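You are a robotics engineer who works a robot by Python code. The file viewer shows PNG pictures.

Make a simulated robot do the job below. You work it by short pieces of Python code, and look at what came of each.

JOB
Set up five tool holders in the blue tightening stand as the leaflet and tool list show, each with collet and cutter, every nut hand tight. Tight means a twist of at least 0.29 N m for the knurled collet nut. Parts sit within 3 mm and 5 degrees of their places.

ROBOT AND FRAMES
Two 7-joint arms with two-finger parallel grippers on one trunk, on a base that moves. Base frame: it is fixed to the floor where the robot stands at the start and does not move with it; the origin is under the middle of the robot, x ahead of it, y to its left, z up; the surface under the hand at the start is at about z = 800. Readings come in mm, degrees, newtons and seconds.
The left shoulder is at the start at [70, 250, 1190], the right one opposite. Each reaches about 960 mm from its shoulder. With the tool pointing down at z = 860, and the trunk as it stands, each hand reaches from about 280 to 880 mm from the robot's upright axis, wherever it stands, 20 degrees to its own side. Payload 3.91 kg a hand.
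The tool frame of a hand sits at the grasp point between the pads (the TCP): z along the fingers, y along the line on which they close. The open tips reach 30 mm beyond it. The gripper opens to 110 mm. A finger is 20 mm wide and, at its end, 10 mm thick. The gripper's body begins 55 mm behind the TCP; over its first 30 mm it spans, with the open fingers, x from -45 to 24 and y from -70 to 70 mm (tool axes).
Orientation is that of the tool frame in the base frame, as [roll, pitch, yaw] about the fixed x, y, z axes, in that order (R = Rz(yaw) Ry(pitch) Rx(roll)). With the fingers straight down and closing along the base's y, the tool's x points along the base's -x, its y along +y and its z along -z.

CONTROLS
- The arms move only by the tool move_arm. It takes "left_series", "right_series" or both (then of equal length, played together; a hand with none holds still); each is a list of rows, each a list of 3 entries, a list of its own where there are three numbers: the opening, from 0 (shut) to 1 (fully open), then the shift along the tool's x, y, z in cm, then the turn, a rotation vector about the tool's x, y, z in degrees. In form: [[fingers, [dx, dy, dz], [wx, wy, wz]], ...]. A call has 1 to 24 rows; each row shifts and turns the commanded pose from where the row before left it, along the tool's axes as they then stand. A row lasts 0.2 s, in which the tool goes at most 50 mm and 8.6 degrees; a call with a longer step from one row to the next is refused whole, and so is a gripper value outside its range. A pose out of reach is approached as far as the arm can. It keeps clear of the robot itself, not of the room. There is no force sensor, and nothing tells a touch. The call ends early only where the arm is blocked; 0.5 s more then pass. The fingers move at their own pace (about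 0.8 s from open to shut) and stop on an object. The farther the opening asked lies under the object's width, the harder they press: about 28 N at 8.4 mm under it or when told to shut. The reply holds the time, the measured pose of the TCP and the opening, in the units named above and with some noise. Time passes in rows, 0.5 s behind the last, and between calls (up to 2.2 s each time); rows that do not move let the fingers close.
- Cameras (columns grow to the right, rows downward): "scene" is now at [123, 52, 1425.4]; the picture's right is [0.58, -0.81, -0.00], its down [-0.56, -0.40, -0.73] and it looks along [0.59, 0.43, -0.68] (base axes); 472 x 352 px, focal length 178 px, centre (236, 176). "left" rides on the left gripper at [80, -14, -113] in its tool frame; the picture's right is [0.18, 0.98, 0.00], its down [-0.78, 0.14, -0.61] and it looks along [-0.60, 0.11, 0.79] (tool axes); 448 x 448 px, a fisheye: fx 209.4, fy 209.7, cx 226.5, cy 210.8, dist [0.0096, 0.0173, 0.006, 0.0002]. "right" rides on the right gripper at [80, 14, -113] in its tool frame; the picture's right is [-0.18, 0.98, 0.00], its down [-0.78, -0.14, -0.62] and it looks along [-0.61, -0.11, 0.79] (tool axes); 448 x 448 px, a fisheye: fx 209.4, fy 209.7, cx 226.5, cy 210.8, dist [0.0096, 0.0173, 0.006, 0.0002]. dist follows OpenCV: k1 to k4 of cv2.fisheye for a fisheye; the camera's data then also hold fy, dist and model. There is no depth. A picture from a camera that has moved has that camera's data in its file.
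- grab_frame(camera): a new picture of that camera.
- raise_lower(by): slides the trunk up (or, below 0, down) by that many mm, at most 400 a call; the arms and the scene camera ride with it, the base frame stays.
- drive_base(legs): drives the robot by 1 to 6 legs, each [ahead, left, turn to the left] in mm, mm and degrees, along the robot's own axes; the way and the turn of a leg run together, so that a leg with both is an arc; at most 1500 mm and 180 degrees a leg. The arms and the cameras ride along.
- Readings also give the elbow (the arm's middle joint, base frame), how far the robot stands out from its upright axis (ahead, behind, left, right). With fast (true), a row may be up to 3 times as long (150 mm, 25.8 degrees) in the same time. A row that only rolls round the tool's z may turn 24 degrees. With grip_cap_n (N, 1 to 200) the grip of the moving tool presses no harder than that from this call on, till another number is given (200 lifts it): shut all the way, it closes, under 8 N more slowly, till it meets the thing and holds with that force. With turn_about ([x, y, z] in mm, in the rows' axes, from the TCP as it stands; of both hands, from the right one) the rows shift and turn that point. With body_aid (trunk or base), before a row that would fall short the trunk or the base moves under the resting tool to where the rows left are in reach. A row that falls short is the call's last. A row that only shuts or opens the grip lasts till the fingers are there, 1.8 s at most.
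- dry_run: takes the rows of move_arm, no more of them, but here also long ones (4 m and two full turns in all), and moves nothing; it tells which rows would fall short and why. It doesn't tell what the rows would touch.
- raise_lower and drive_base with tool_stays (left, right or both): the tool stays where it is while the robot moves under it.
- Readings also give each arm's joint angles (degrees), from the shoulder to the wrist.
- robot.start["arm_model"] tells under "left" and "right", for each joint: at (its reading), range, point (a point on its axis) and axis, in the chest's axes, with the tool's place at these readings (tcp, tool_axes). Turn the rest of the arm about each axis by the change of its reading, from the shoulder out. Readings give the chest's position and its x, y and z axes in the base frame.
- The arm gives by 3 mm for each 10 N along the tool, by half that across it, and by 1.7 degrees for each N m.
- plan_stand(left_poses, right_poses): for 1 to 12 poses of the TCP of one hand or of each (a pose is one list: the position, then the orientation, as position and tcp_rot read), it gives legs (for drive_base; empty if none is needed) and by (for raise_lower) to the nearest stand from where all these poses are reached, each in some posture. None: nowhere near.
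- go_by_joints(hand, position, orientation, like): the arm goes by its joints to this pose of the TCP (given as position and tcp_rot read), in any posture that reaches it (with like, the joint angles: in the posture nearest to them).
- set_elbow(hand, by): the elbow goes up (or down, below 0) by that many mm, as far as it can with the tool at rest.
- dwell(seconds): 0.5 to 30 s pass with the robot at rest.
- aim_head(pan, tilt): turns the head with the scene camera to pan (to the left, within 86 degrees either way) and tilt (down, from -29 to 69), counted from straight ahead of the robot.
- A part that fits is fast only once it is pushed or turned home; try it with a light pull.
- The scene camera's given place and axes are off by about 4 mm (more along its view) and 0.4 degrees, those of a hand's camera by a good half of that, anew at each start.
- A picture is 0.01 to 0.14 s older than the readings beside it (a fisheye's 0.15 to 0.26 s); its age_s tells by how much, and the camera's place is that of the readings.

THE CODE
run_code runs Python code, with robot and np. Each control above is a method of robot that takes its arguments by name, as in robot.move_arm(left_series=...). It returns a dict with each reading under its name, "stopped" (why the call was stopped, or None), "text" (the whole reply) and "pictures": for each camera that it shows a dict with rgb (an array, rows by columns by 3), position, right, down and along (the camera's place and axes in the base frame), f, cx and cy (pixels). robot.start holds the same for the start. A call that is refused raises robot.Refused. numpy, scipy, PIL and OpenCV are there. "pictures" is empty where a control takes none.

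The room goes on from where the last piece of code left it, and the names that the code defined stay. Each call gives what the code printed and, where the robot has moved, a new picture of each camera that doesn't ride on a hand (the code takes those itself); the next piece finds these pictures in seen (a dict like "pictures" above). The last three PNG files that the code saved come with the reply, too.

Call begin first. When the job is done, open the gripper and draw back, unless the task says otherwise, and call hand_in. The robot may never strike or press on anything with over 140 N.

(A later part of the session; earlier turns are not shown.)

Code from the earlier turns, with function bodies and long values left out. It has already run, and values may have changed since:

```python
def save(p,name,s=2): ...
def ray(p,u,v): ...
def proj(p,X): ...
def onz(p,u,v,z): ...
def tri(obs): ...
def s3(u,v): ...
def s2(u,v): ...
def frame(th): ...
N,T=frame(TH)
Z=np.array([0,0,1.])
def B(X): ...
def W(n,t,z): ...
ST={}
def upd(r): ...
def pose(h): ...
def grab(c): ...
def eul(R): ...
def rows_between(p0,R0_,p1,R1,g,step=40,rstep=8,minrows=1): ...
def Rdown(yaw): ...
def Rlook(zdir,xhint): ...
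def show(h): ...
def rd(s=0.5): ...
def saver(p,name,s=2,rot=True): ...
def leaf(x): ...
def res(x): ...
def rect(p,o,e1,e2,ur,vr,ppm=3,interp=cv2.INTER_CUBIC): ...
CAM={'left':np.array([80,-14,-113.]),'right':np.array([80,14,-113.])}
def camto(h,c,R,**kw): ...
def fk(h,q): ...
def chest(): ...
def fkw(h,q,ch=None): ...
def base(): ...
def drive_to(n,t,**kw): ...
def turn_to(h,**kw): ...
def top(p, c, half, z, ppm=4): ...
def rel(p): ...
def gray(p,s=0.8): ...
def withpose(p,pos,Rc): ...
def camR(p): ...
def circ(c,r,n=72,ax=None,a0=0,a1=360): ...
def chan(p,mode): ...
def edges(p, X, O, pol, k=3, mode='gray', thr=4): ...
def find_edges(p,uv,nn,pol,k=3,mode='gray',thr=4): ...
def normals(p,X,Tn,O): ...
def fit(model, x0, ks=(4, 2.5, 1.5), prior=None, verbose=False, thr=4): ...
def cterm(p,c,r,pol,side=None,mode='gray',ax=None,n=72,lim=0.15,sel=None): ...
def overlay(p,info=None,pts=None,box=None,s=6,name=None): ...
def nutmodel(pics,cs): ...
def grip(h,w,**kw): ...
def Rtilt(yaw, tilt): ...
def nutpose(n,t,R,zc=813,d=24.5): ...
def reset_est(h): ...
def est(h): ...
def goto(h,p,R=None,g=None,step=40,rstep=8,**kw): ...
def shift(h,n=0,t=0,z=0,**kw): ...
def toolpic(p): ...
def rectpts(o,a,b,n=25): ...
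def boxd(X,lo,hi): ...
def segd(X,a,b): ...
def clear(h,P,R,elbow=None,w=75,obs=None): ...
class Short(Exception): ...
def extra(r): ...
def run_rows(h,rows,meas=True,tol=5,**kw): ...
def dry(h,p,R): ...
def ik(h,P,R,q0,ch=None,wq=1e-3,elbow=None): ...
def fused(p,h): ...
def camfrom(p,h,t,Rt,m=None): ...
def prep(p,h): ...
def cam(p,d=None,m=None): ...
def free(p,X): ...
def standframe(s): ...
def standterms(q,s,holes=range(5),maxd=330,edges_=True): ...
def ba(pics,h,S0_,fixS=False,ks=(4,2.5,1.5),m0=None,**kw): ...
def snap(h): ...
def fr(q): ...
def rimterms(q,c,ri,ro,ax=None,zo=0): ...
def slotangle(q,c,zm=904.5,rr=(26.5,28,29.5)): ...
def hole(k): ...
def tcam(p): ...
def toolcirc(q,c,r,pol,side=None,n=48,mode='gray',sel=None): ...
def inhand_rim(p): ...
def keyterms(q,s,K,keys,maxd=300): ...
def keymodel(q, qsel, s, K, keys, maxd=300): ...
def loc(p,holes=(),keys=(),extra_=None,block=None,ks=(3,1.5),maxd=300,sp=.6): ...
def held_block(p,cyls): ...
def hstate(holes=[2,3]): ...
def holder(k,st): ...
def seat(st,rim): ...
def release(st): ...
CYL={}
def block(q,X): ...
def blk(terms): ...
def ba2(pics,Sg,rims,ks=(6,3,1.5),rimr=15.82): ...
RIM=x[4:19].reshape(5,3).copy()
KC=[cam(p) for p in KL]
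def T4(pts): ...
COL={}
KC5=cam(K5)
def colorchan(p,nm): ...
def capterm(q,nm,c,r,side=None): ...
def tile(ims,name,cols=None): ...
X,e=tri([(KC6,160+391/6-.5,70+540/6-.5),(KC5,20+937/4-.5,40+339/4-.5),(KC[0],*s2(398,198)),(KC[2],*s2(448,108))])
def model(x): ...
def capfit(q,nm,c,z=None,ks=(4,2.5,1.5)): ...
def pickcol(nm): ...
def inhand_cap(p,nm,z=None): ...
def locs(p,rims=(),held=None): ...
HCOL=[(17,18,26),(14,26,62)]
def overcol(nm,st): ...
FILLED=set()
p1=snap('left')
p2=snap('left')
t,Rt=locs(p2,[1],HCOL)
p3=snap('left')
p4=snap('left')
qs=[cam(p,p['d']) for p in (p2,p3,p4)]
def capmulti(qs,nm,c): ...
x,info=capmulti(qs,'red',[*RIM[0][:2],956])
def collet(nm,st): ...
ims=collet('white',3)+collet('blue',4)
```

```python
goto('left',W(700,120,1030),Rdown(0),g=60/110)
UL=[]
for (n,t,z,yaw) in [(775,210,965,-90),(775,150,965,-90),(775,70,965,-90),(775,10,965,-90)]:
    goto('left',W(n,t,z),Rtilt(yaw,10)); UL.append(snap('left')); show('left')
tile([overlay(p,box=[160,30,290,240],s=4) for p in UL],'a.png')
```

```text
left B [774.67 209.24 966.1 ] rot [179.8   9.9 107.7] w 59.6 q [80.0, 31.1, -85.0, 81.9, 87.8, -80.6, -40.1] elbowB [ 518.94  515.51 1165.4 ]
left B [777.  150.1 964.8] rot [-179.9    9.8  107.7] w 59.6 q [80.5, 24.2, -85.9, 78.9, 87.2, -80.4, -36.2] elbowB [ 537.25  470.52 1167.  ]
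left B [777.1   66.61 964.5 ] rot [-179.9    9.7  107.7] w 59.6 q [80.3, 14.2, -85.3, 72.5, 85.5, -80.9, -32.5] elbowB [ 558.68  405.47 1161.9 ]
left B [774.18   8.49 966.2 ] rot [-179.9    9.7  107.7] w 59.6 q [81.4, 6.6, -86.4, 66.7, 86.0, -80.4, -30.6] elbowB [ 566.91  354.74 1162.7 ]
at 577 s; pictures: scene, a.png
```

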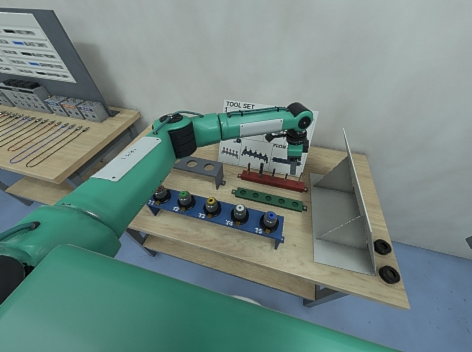

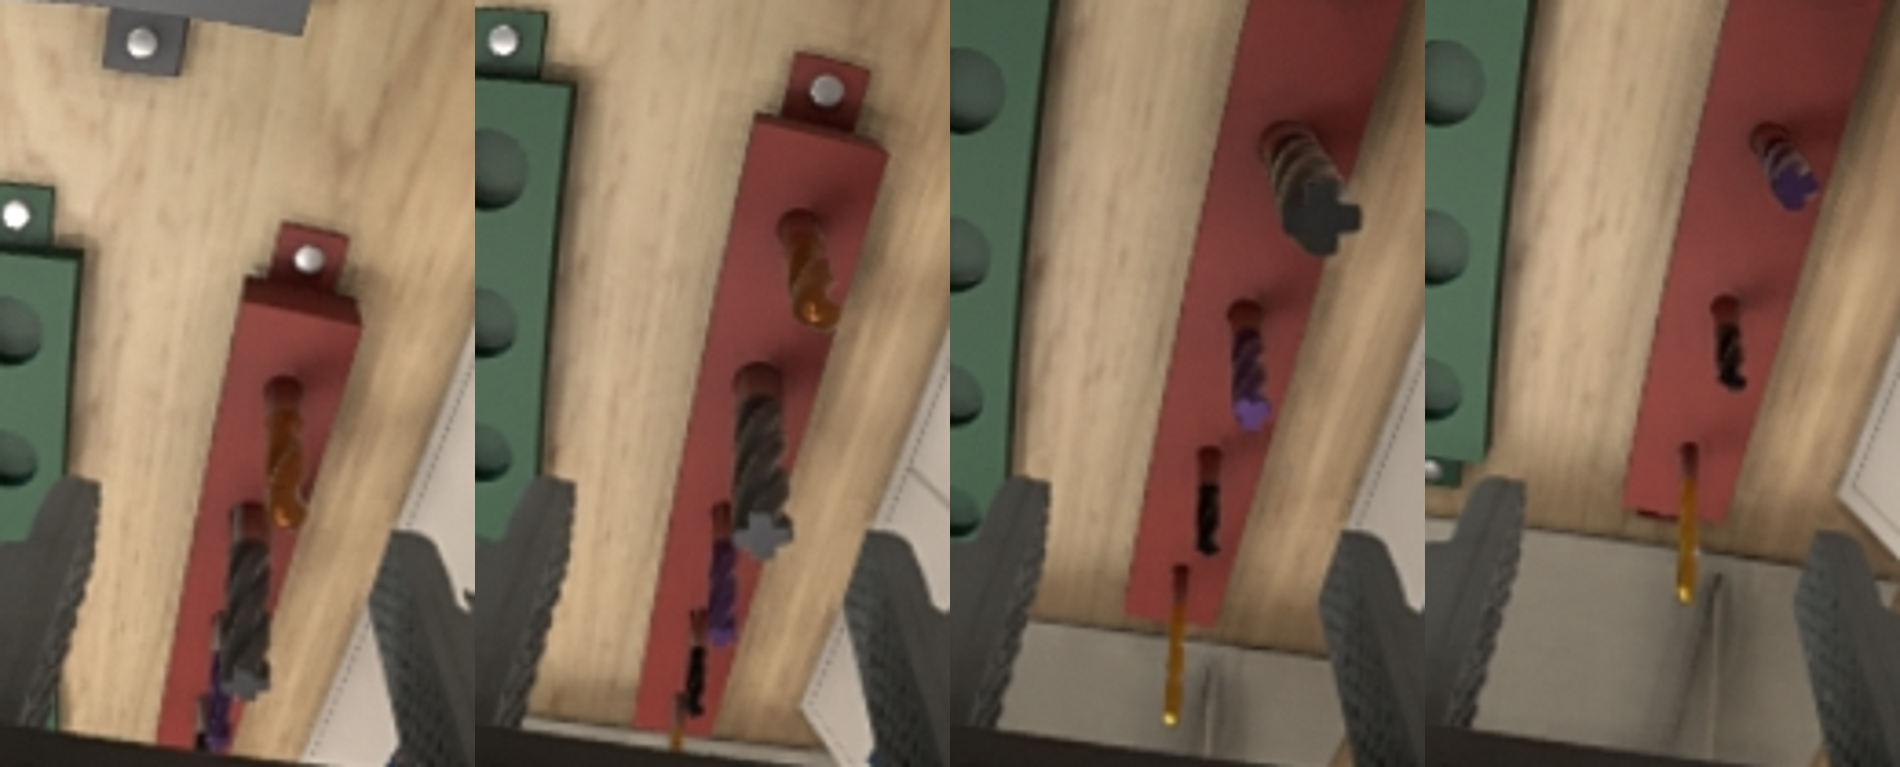

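```python
UC=[cam(p) for p in UL]
CN=dict(gold=(788.3,-37.6),black=(789.0,18.1),purple=(789.6,74.0),grey=(790.1,129.9),brown=(790.6,185.8))
DIA=dict(gold=6,black=8,purple=10,grey=16,brown=12)
def vview(q,nm,ax,ppm=8,zr=(820,920)):
    c=CN[nm]; a=rect(q,W(c[0],c[1],0),ax,Z,(-14,14),zr,ppm).copy()
    for s in (-1,1):
        u=int((14+s*DIA[nm]/2)*ppm)
        for v in range(0,a.shape[0],16): a[v:v+4,u]=(0,255,255)
    for z in range(830,zr[1],10): a[int((zr[1]-z)*ppm),:12]=(255,255,0)
    return a
ims=[vview(UC[i],nm,N) for nm,i in [('gold',3),('gold',2),('black',2),('purple',2),('purple',1),('grey',1),('grey',0),('brown',0)]]
tile(ims,'a.png')
ims=[vview(q,nm,-T) for nm,q in [('gold',KC[1]),('black',KC[1]),('purple',KC5),('purple',KC[1]),('grey',KC5),('grey',KC[0]),('brown',KC5),('brown',KC[0])]]
tile(ims,'b.png')
```

```text
at 577 s; pictures: a.png, b.png
```

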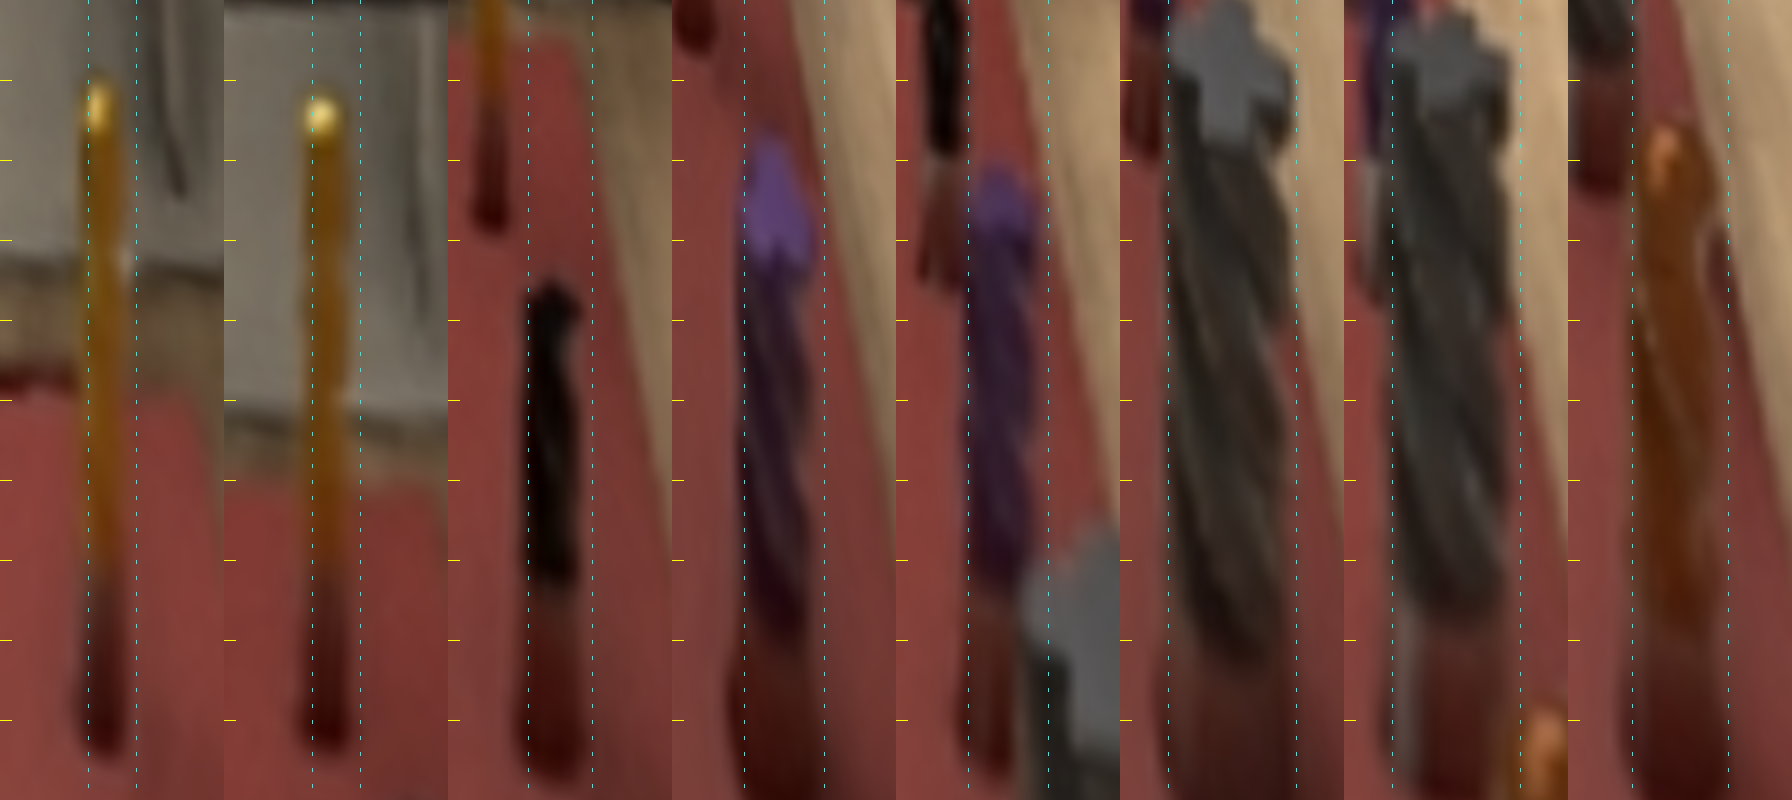

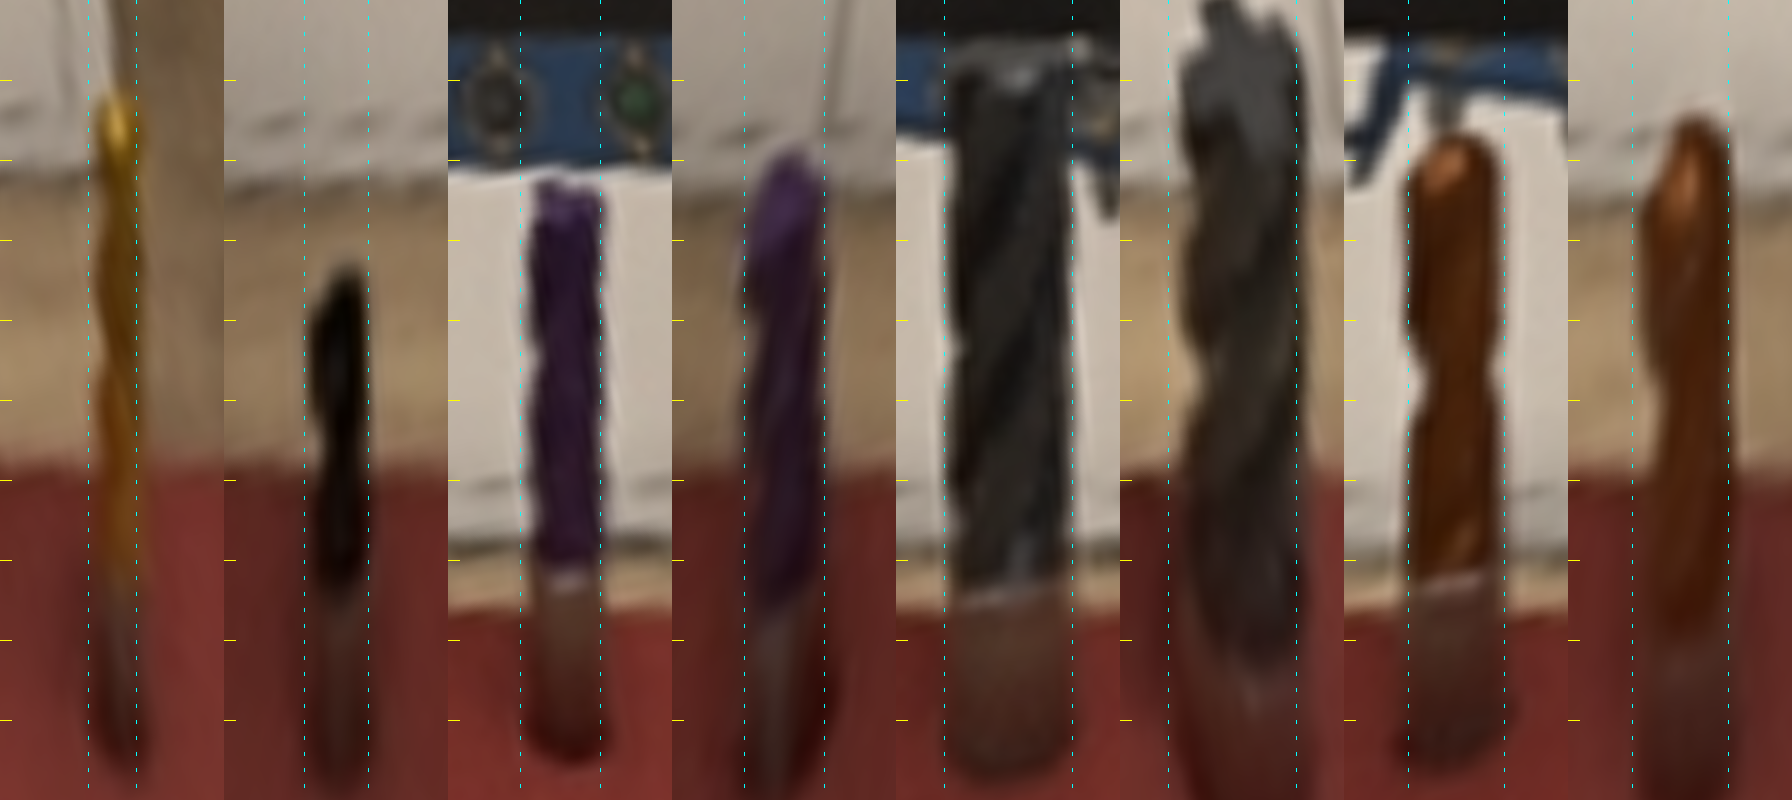

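```python
CN=dict(gold=(787.4,-38.2),black=(788.2,17.7),purple=(788.9,73.6),grey=(789.5,129.6),brown=(790.0,185.6))
ZR=831.5
goto('left',W(780,60,975),Rdown(-45)); goto('left',W(*CN['grey'],975),Rdown(0),g=36/110)
goto('left',W(*CN['grey'],888),Rdown(0),step=12); show('left')
V1=snap('left'); q=cam(V1)
def tview(p,ppm=8,zr=(-10,100),xoff=0,half=20):
    # the tool's plane x=xoff, seen upright
    return rect(tcam(p),np.array([xoff,0,0.]),np.array([0,-1.,0]),np.array([0,0,-1.]),(-half,half),(-zr[1],-zr[0]),ppm).copy()
def mark(a,r,ppm=8,half=20):
    for s in (-1,1):
        for v in range(0,a.shape[0],16): a[v:v+4,int((half+s*r)*ppm)]=(0,255,255)
    return a
tile([overlay(V1,box=[180,100,280,250],s=6),mark(tview(V1),8)],'a.png'); print(B(V1['F'][0]))
```

```text
left B [790.36 129.63 886.6 ] rot [-179.9    0.  -162.5] w 35.3 q [76.5, 15.5, -89.9, 68.4, 79.1, -81.8, 53.5] elbowB [ 552.87  412.96 1135.5 ]
[789.77 131.13 886.83]
at 584 s; pictures: scene, a.png
```

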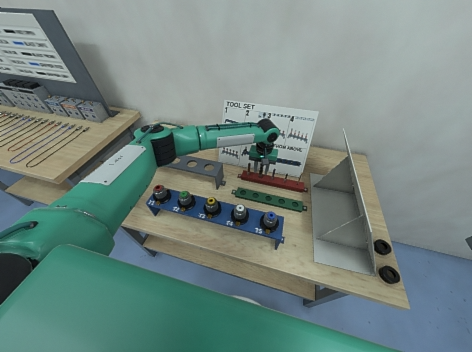

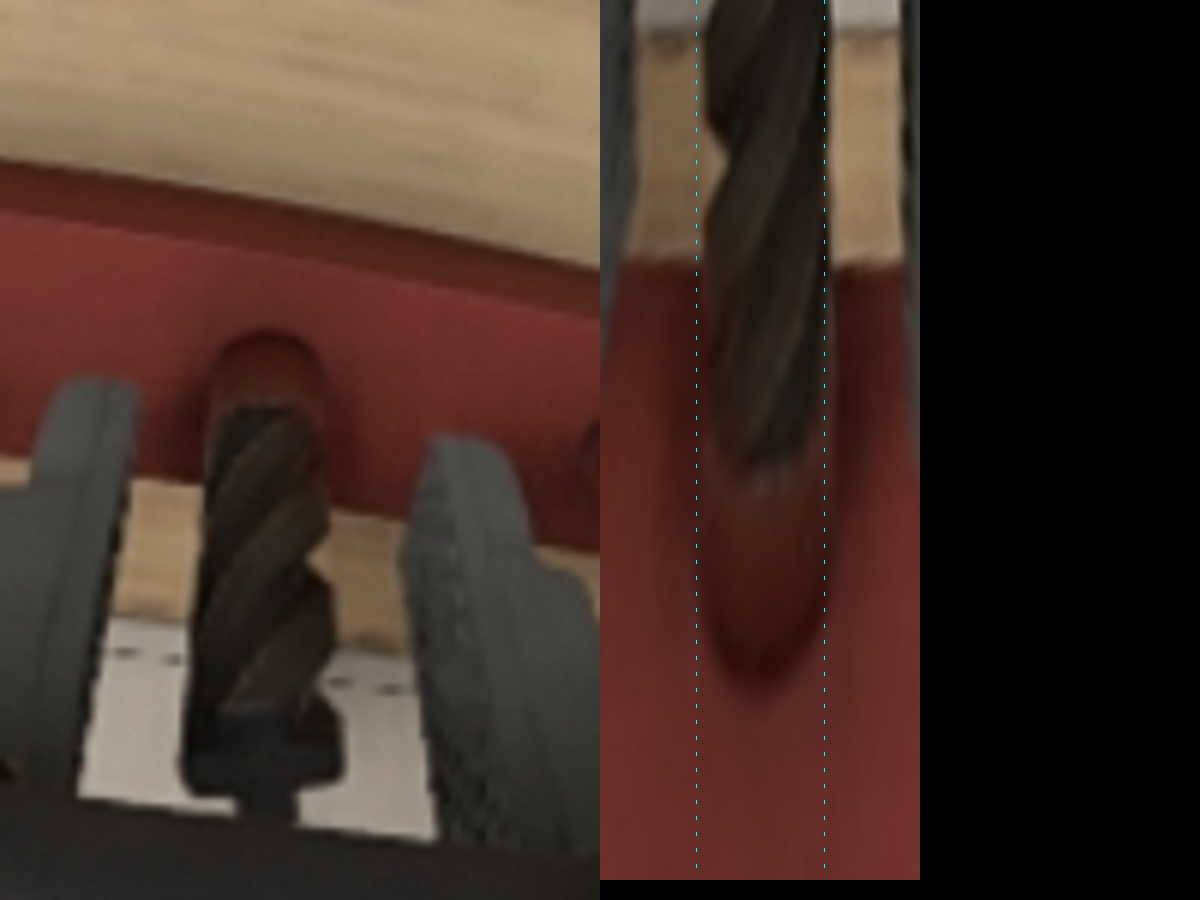

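```python
def holefit(p,r,z):
    q=tcam(p); x,info=fit(lambda x:[toolcirc(q,[x[0],x[1],z],r,1,'near',mode='r',sel=lambda X,O:O[:,0]>.25)],[0,0],ks=(3,2,1.5),thr=3); return x,info
x,info=holefit(V1,8.4,B(V1['F'][0])[2]-ZR); print(x,info['rms'],info['n'])
shift('left',t=-0.5); print(grip('left',0)); V2=snap('left')
x,info=holefit(V2,8.4,B(V2['F'][0])[2]-ZR); print(x,info['rms'],info['n'],B(V2['F'][0]))
shift('left',z=40,step=6); shift('left',z=60,step=20); V3=snap('left'); show('left')
tile([overlay(V2,info,box=[180,100,280,250],s=6),overlay(V3,box=[180,80,280,230],s=6),mark(tview(V3,zr=(0,120)),8)],'a.png')
```

```text
[ 0.71 -1.13] 0.13789318208851722 [21]
15.9
[ 0.6  -0.34] 0.27143465628274166 [20] [787.75 130.35 885.91]
left B [789.59 130.19 985.1 ] rot [-179.9   -0.1 -162.5] w 15.9 q [84.0, 17.0, -87.3, 72.7, 84.2, -89.1, 55.4] elbowB [ 556.77  425.99 1188.1 ]
at 589 s; pictures: scene, a.png
```

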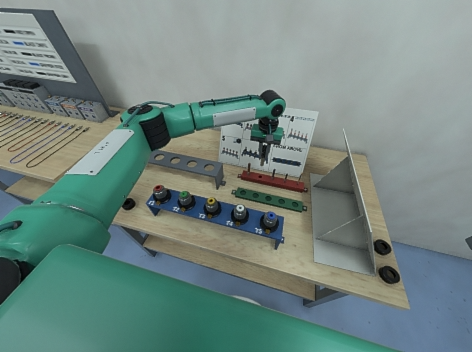

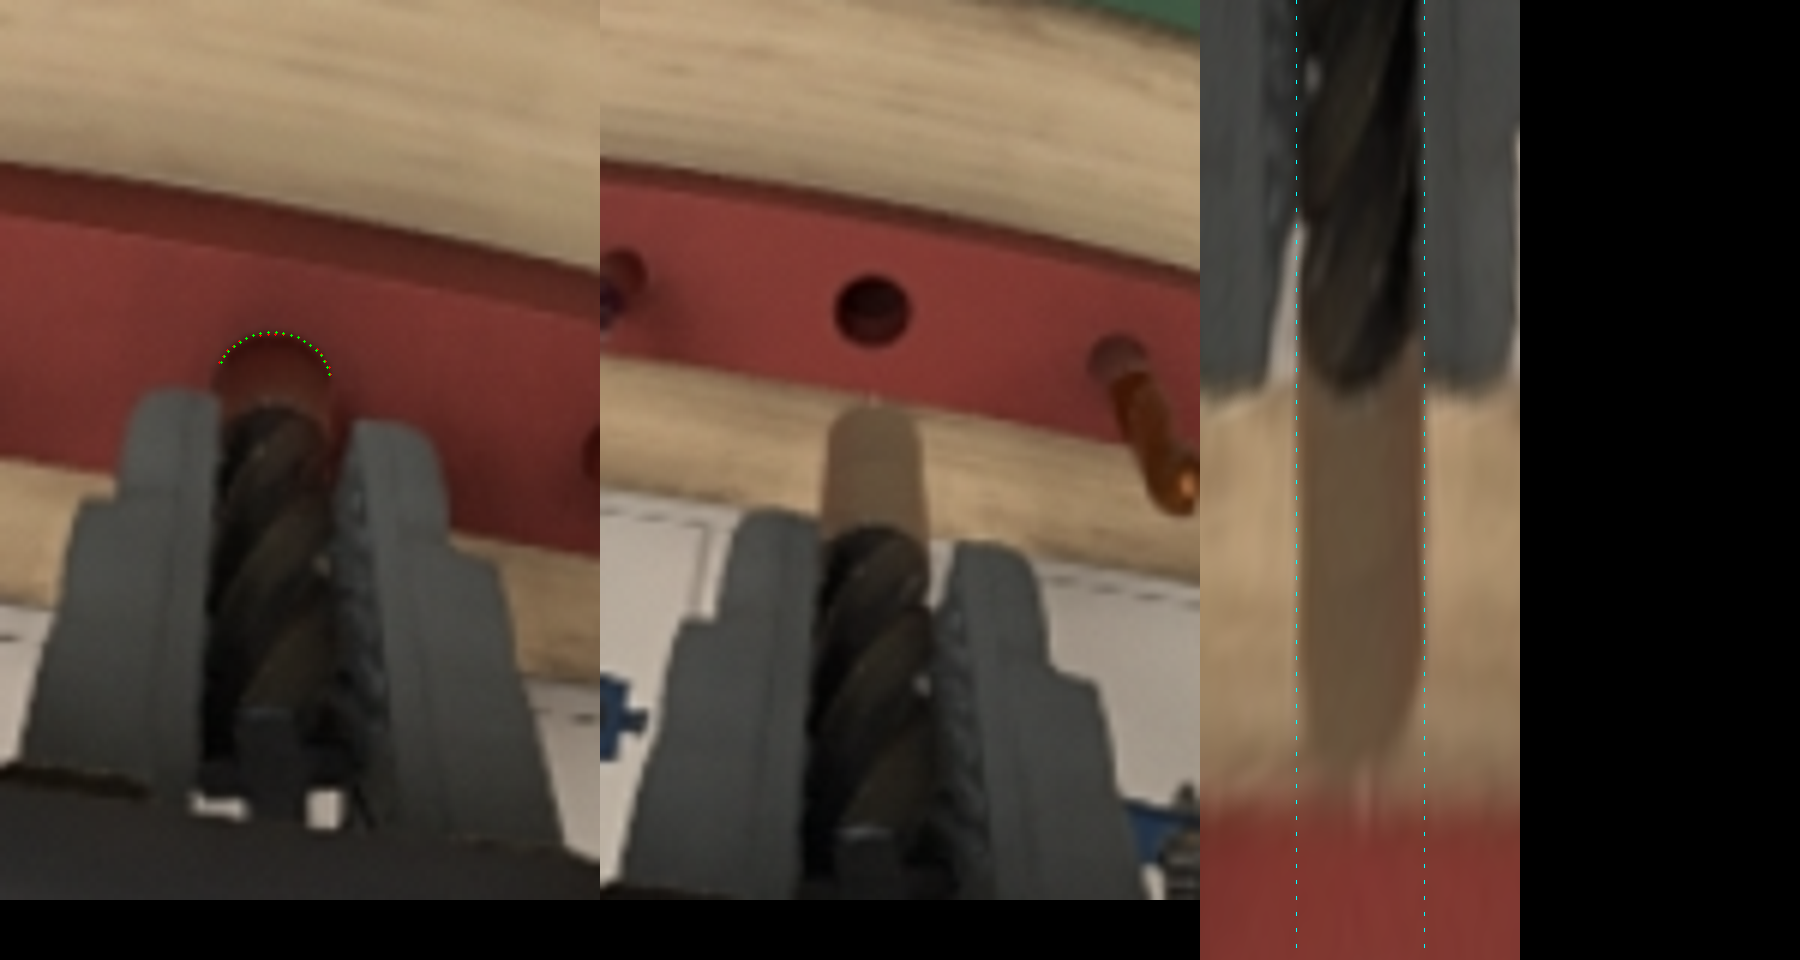

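```python
PRES=W(600,320,1150)
goto('left',W(740,200,1130),Rdown(0)); goto('left',PRES,Rdown(0)); show('left')
Robs=Rtilt(80,55); Cobs=W(590,90,1135); Pobs=Cobs-Robs@CAM['right']; print(B(Pobs),B(Pobs-190*Robs[:,2]))
print(dry('right',W(520,-60,1230),Rtilt(40,30)))
goto('right',W(500,-100,1230),Rtilt(30,20)); show('right')
print(dry('right',Pobs+W(0,-60,40),Robs),dry('right',Pobs,Robs))
```

```text
left B [ 597.35  320.93 1149.8 ] rot [-179.9   -0.1 -162.5] w 15.9 q [93.9, 53.7, -76.2, 117.1, 100.0, -103.9, 64.7] elbowB [ 423.18  636.82 1250.3 ]
[ 627.83  223.92 1135.72] [ 600.8    70.64 1244.7 ]
every row is in reach
right B [ 502.44  -95.82 1231.9 ] rot [-179.5   20.  -132.4] w 109.9 q [115.2, 54.7, -79.6, 136.2, -74.1, 88.7, -125.3] elbowB [ 400.17 -491.69 1337.  ]
Traceback (most recent call last):
  File "code72", line 6, in <module>
    goto('right',W(500,-100,1230),Rtilt(30,20)); show('right')
    ~~~~^^^^^^^^^^^^^^^^^^^^^^^^^^^^^^^^^^^^^^^
  File "code24", line 32, in goto
    return run_rows(h,rows,**kw)
  File "code27", line 17, in run_rows
    reset_est(h); show(h); raise Short(f"{r['stopped']} off by {B(dp)} {np.degrees(dr)}")
                           ^^^^^^^^^^^^^^^^^^^^^^^^^^^^^^^^^^^^^^^^^^^^^^^^^^^^^^^^^^^^^^
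Short: None off by [2.44 4.18 1.9 ] [ 0.47 -0.   -0.09]
at 594 s; pictures: scene
```

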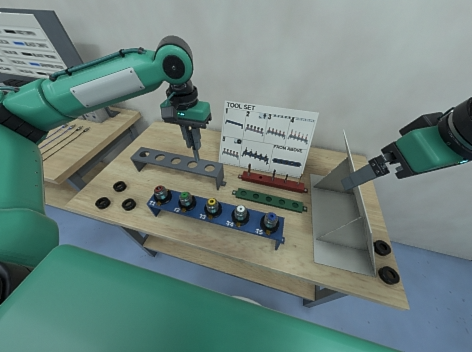

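```python
print(dry('right',Pobs+W(0,-60,40),Robs),dry('right',Pobs,Robs))
goto('right',W(580,80,1220),Rtilt(65,40)); show('right')
goto('right',Pobs,Robs,step=25); show('right')
O1=snap('right'); V4=snap('left'); rd()
def sideview(o,v,ppm=8,zr=(-20,100)):
    t,Rt=v['F']; a=rect(cam(o),t,-Rt[:,0],-Rt[:,2],(-25,25),(-zr[1],-zr[0]),ppm).copy()
    for z in range(zr[0],zr[1],10): a[int((z-zr[0])*ppm),:12]=(255,255,0)
    return a
tile([overlay(O1,box=[120,60,340,260],s=4),mark(sideview(O1,V4),8,half=25)],'a.png')
```

```text
every row is in reach every row is in reach
right B [ 577.52   80.46 1219.2 ] rot [179.4  40.2 -97.8] w 109.9 q [100.8, 36.6, -78.4, 123.9, -90.1, 63.3, -152.3] elbowB [ 505.93 -397.01 1299.7 ]
right B [ 625.59  222.58 1137.7 ] rot [179.9  55.2 -82.5] w 109.9 q [85.0, 20.9, -81.8, 108.2, -101.0, 42.8, -169.9] elbowB [ 552.97 -298.71 1200.6 ]
at 600 s; pictures: scene, a.png
```

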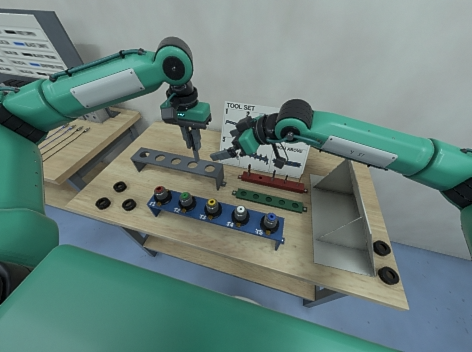

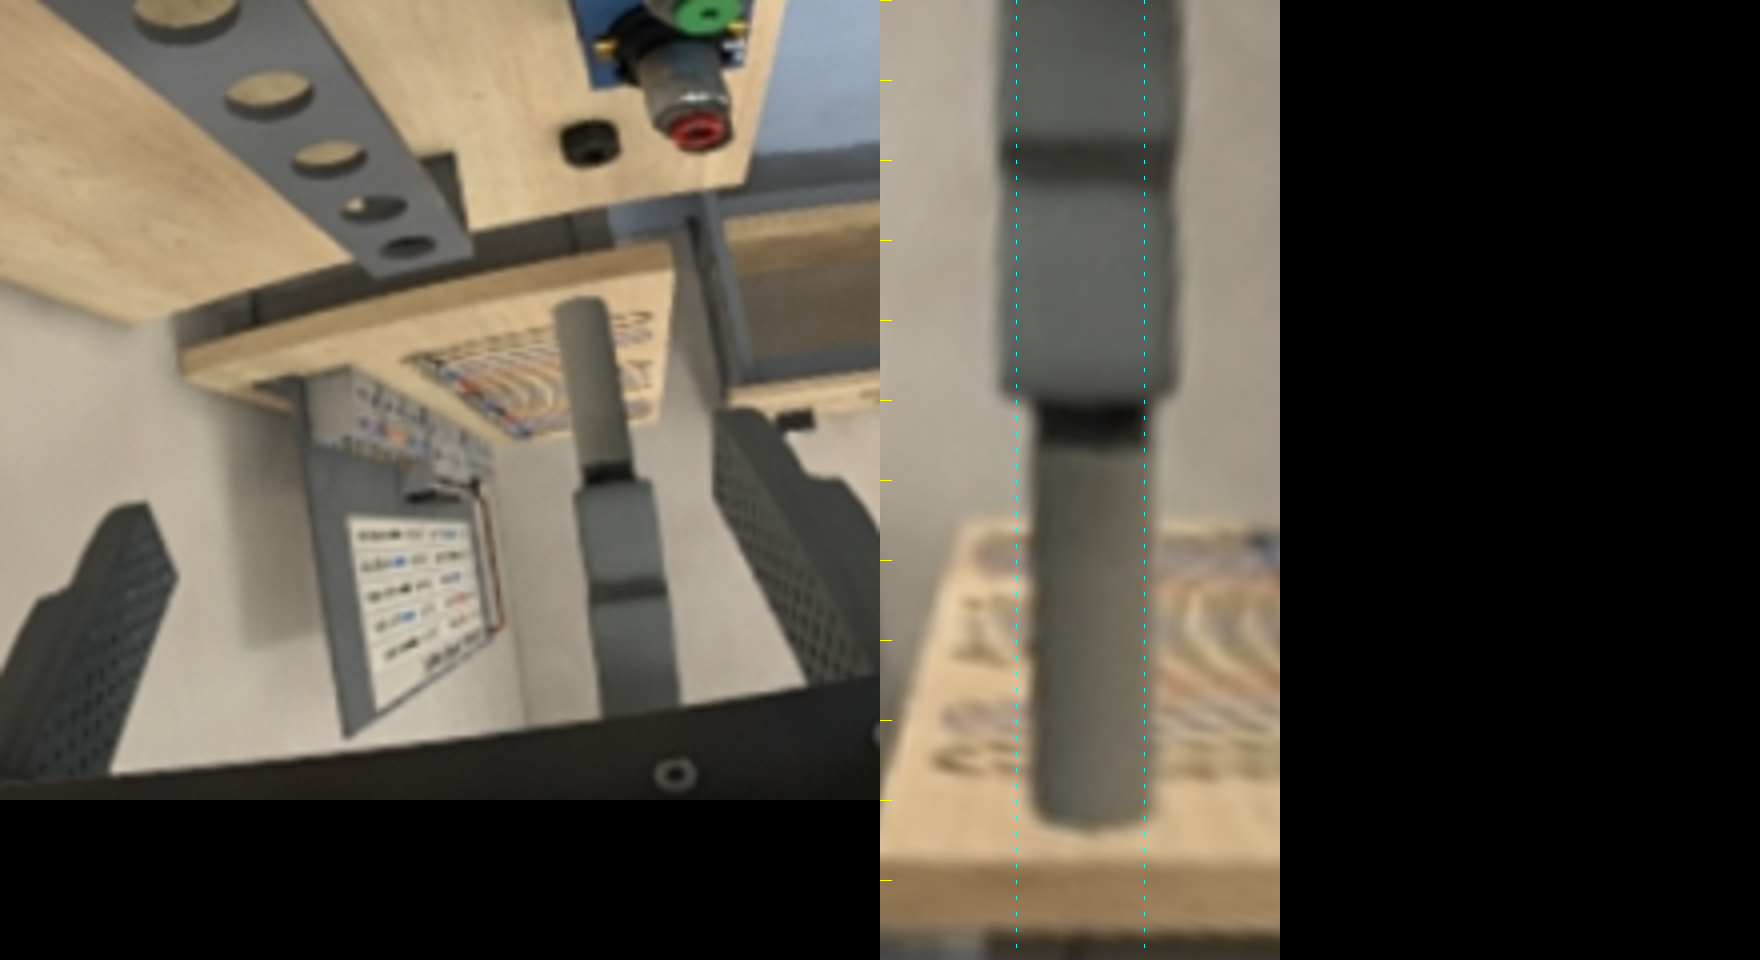

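```python
q=cam(V3); x,info=fit(lambda x:[cterm(q,W(x[0],x[1],ZR),x[2],1,None,mode='r')],[*CN['grey'],8.5],ks=(3,2,1.5)); print('empty hole',x,info['rms'])
def sidefit(o,v,r,fz=(8,26)):
    # in-hand x of the cutter against the near finger's two edges
    t,Rt=v['F']; q=cam(o); w=v['w']/2
    def line(x0,x1,y,z0,z1,hw,n=24):
        out=[]; zz=np.linspace(z0,z1,n); xx=np.linspace(x0,x1,n)
        for s in (-1,1):
            X=t+np.stack([xx+s*hw,np.full(n,y),zz],1)@Rt.T
            out.append((q,X,np.tile(Rt[:,2],(n,1)),np.tile(s*Rt[:,0],(n,1)),np.ones(n,bool),1,'gray'))
        return out
    def model(x): return line(x[0],x[0],-(w+6),*fz,x[1])+line(x[0]+x[2],x[0]+x[3],0,38,76,x[4])
    x,info=fit(model,[-1,10,0,0,r],ks=(3,2,1.5)); return x,info
x,info=sidefit(O1,V4,8); print(x,info['rms'],info['n'])
def endfit(p,r,zb):
    q=tcam(p); return fit(lambda x:[toolcirc(q,[x[0],x[1],zb],r,1,'near',sel=lambda X,O:O[:,0]>.3)],[-1,0],ks=(3,2,1.5),thr=3)
for p in (V3,V4):
    x,i2=endfit(p,8,80.7); print(x,i2['rms'],i2['n'])
tile([overlay(O1,info,box=[240,120,310,230],s=8),overlay(V4,i2,box=[195,120,255,200],s=11)],'a.png')
```

```text
empty hole [790.18 129.47   8.21] 0.14075681044356372
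[-0.35 10.67 -1.07 -1.09  7.77] 0.15181956835133711 [24, 24, 24, 24]
[-1.95 -0.17] 0.32553569064902954 [17]
[-1.49 -0.16] 0.14160266287595408 [19]
at 600 s; pictures: a.png
```

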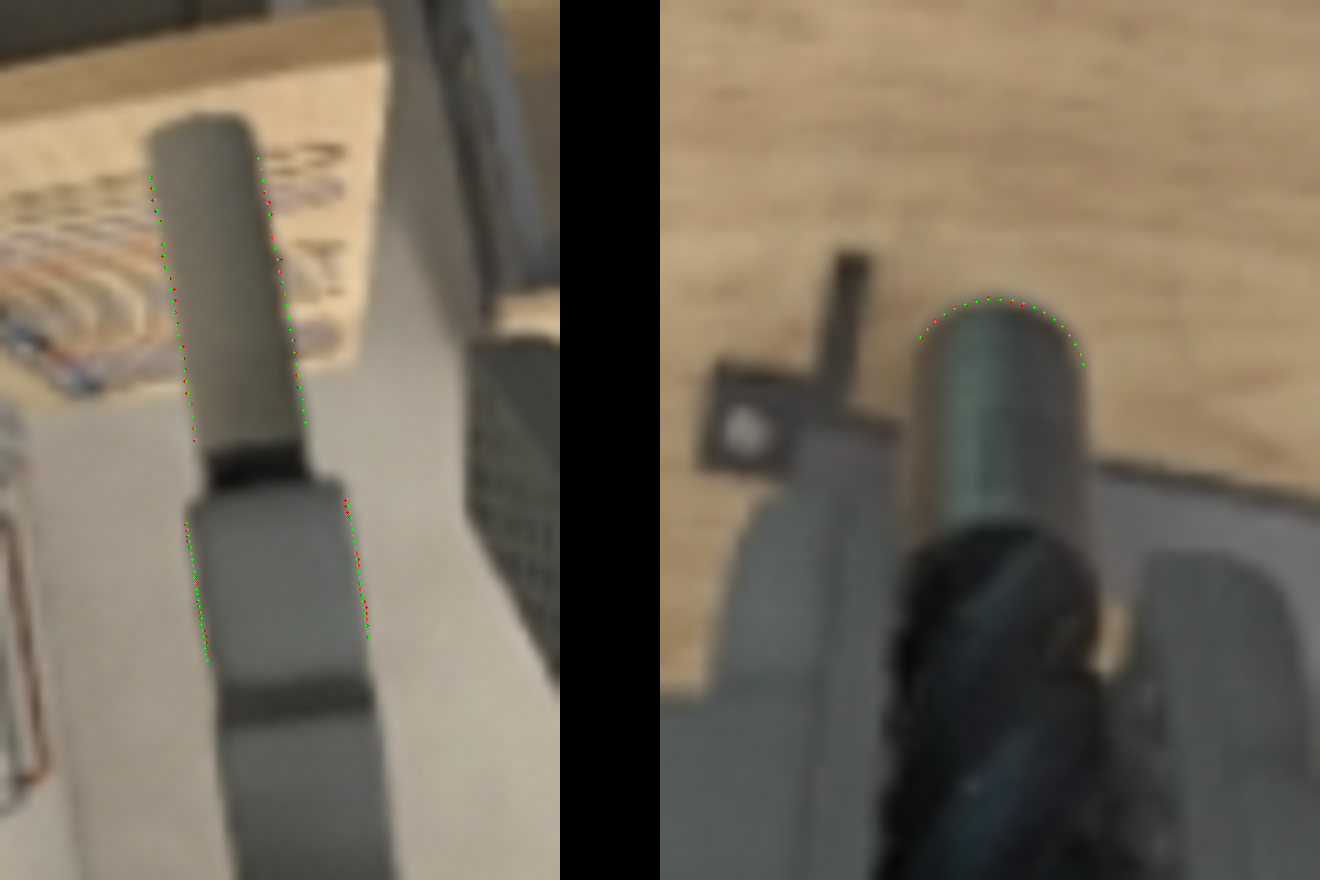

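```python
goto('right',W(600,60,1200),Rtilt(78,50),step=30)
ZC=956.0
def caprel(p,nm,zc=ZC,r=None,hide=None):
    # cap centre in the tool frame, depth from the pose reading
    q=tcam(p); colorchan(q,nm); zz=(B(p['F'][0])[2]*2+B(p['est'][0])[2])/3-zc
    if hide is not None:
        p['mask0']=p.get('mask0',p['mask'].copy()); p['mask']=p['mask0'].copy(); held_block(p,hide); q['mask']=p['mask']
    sel=lambda X,O:free(q,X)
    def model(x):
        c=np.r_[x[:2],zz]
        if nm=='white': return [toolcirc(q,c,x[2],-1,None,mode=nm,sel=sel)]
        return [toolcirc(q,c,x[2],-1,'far',mode=nm,sel=sel),toolcirc(q,c+[0,0,2.6],x[2],-1,'near',mode=nm,sel=sel)]
    x,info=fit(model,[0,0,11.9],ks=(4,2,1.5),thr=6,prior=lambda x:[(x[2]-11.85)*1.0]); return x,zz,info
goto('left',W(hole(0)[0]-1.2,hole(0)[1],1100),Rdown(0)); goto('left',W(hole(0)[0]-1.2,hole(0)[1],1043),Rdown(0),step=12)
p=snap('left'); x,zz,info=caprel(p,'red',hide=[(6,30,81)]); print(x,zz,info['rms'],info['n'])
t,Rt=locs(p,[]); print('by stand',Rt.T@(W(*hole(0),ZC)-t),p['d'])
e,i2=endfit(p,7.8,80.7); print('end',e,i2['rms'])
tile([overlay(p,info,box=[190,110,260,200],s=11)],'a.png')
```

```text
['right hand out of reach, approached as far as the arm can: row 3 (row 3: joint 7 at its end (1 is at the shoulder); short by 10.0 mm and 0.0 degrees)']
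right B [ 615.26  147.93 1164.7 ] rot [179.8  52.9 -83.8] w 109.9 q [94.2, 31.8, -86.8, 115.6, -91.2, 40.5, -171.5] elbowB [ 524.   -368.32 1258.2 ]
Traceback (most recent call last):
  File "code75", line 2, in <module>
    goto('right',W(600,60,1200),Rtilt(78,50),step=30)
    ~~~~^^^^^^^^^^^^^^^^^^^^^^^^^^^^^^^^^^^^^^^^^^^^^
  File "code24", line 32, in goto
    return run_rows(h,rows,**kw)
  File "code27", line 17, in run_rows
    reset_est(h); show(h); raise Short(f"{r['stopped']} off by {B(dp)} {np.degrees(dr)}")
                           ^^^^^^^^^^^^^^^^^^^^^^^^^^^^^^^^^^^^^^^^^^^^^^^^^^^^^^^^^^^^^^
Short: None off by [ 15.26  87.93 -35.3 ] [-0.75 -2.9  -0.44]
at 601 s; pictures: scene
```

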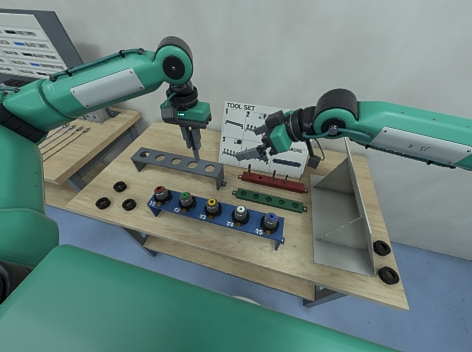

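```python
goto('right',W(600,120,1185),Rtilt(60,48),step=30); RPARK=(W(540,-130,1260),Rtilt(35,25)); goto('right',*RPARK); show('right')
ZC=956.0
def caprel(p,nm,zc=ZC,r=None,hide=None):
    q=tcam(p); colorchan(q,nm); zz=(B(p['F'][0])[2]*2+B(p['est'][0])[2])/3-zc
    if hide is not None:
        p['mask0']=p.get('mask0',p['mask'].copy()); p['mask']=p['mask0'].copy(); held_block(p,hide); q['mask']=p['mask']
    sel=lambda X,O:free(q,X)
    def model(x):
        c=np.r_[x[:2],zz]
        if nm=='white': return [toolcirc(q,c,x[2],-1,None,mode=nm,sel=sel)]
        return [toolcirc(q,c,x[2],-1,'far',mode=nm,sel=sel),toolcirc(q,c+[0,0,2.6],x[2],-1,'near',mode=nm,sel=sel)]
    x,info=fit(model,[0,0,11.9],ks=(4,2,1.5),thr=6,prior=lambda x:[(x[2]-11.85)*1.0]); return x,zz,info
goto('left',W(hole(0)[0]-1.2,hole(0)[1],1100),Rdown(0)); goto('left',W(hole(0)[0]-1.2,hole(0)[1],1043),Rdown(0),step=12)
p=snap('left'); x,zz,info=caprel(p,'red',hide=[(6,30,81)]); print(x,zz,info['rms'],info['n'])
t,Rt=locs(p,[]); print('by stand',Rt.T@(W(*hole(0),ZC)-t),p['d'])
e,i2=endfit(p,7.8,80.7); print('end',e,i2['rms'])
tile([overlay(p,info,box=[190,110,260,200],s=11)],'a.png')
```

```text
right B [ 539.96 -129.15 1258.8 ] rot [ 179.7   24.8 -127.6] w 109.9 q [118.2, 60.9, -82.2, 130.5, -73.3, 85.1, -141.3] elbowB [ 360.22 -514.64 1326.9 ]
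[-0.47 -1.69 12.03] 86.02246861660456 0.14727394566812074 [9, 20]
by stand [-0.71 -1.77 87.04] [ 0.1  -0.15  1.4  -0.05 -0.08  0.02]
end [ 2.82 -1.33] 0.2351542128502302
at 609 s; pictures: scene, a.png
```

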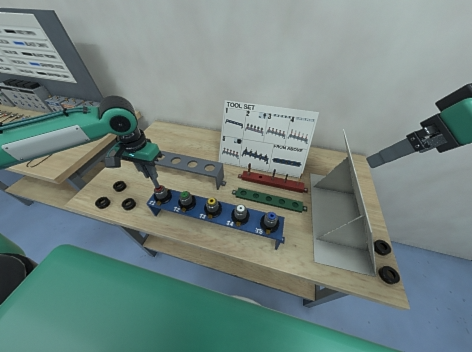

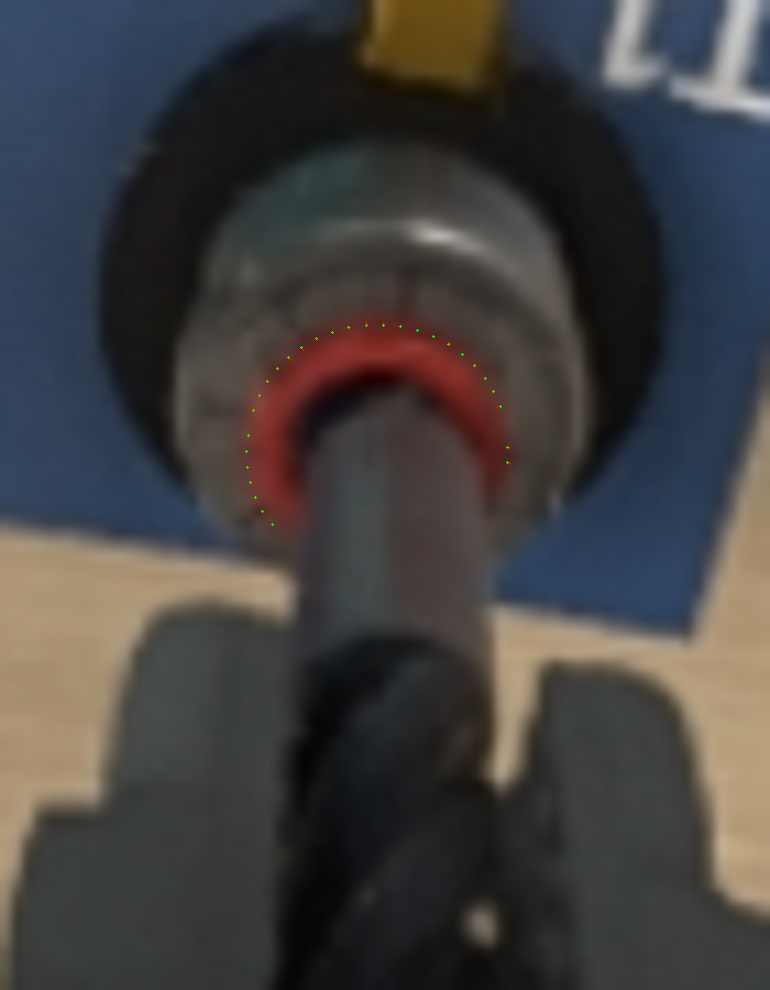

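```python
def tshift(h,dx,dy,dz=0,**kw):
    p,R=est(h); return goto(h,p+R@np.array([dx,dy,dz]),**kw)
def align(nm,tgt,r,zb,tol=.4,n=6,p=None):
    for i in range(n):
        if p is None: p=snap('left')
        x,zz,info=caprel(p,nm,hide=[(max(r-2,1),30,zb-1)]); d=x[:2]-tgt
        print(f'  off {d} gap {zz-zb:.1f} rms {info["rms"]:.2f} r {x[2]:.2f}')
        assert np.abs(d).max()<4
        if np.hypot(*d)<tol or i==n-1: return p,d,zz-zb
        tshift('left',d[0]*.8,d[1]*.8,min(0,zz-zb-2.5) if zz-zb<2 else (zz-zb-2.5)*.6); p=None
def feed(total,step,rowstep=2):
    out=[]
    for i in range(int(np.ceil(total/step))):
        shift('left',z=-min(step,total-i*step),step=rowstep,meas=False); p=snap('left')
        lag=B(p['F'][0]-p['est'][0]); out.append(p); print(f'  cmd z {B(p["est"][0])[2]:.1f} lag {lag} rot {ST["left_tcp_rot"]}')
        if lag[2]>2.6: print('  resisted'); return out,False
    return out,True
tgt=np.array([-1.2,-0.15])
pa,d,gap=align('red',tgt,8,82,p=p)
ps,ok=feed(gap+7,(gap+7)/2)
tile([overlay(q,box=[190,110,260,200],s=8) for q in [pa]+ps],'a.png')
```

```text
off [ 0.73 -1.54] gap 4.0 rms 0.15 r 12.03
  off [-0.37  0.  ] gap 4.1 rms 0.15 r 12.16
  cmd z 1036.4 lag [-0.11  0.   -0.06] rot [-180.0, 0.2, -162.4]
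  cmd z 1030.9 lag [ 0.82 -0.62 -0.61] rot [179.9, 0.2, -162.4]
at 613 s; pictures: scene, a.png
```

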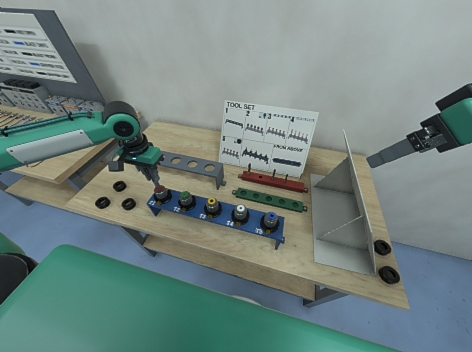

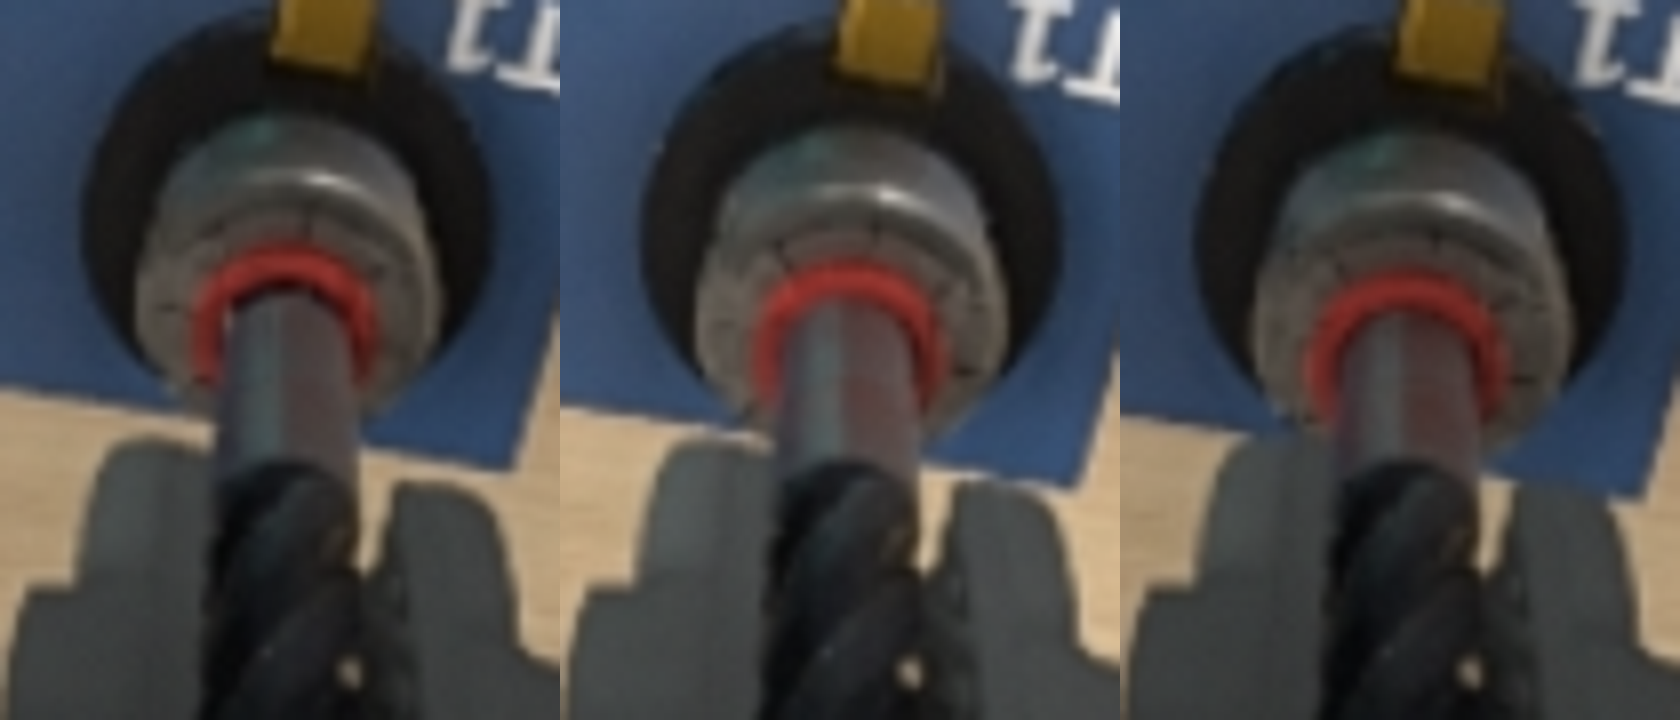

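```python
ps,ok=feed(24,12,3)
if ok: ps2,ok=feed(18,3); ps+=ps2
tile([overlay(q,box=[190,110,270,230],s=5) for q in ps[-5:]],'a.png')
```

```text
cmd z 1018.9 lag [ 0.85  1.16 -0.38] rot [-180.0, 0.2, -162.4]
  cmd z 1006.9 lag [-0.65  0.44 -1.54] rot [179.9, 0.4, -162.4]
  cmd z 1003.9 lag [ 1.08  0.81 -0.22] rot [179.8, 0.4, -162.4]
  cmd z 1000.9 lag [ 0.35  0.94 -0.96] rot [179.9, 0.4, -162.5]
  cmd z 997.9 lag [ 0.25  1.41 -0.75] rot [180.0, 0.2, -162.4]
  cmd z 994.9 lag [0.06 1.19 2.21] rot [179.8, 0.2, -162.4]
  cmd z 991.9 lag [0.47 0.24 5.37] rot [179.6, 0.3, -162.3]
  resisted
at 622 s; pictures: scene, a.png
```

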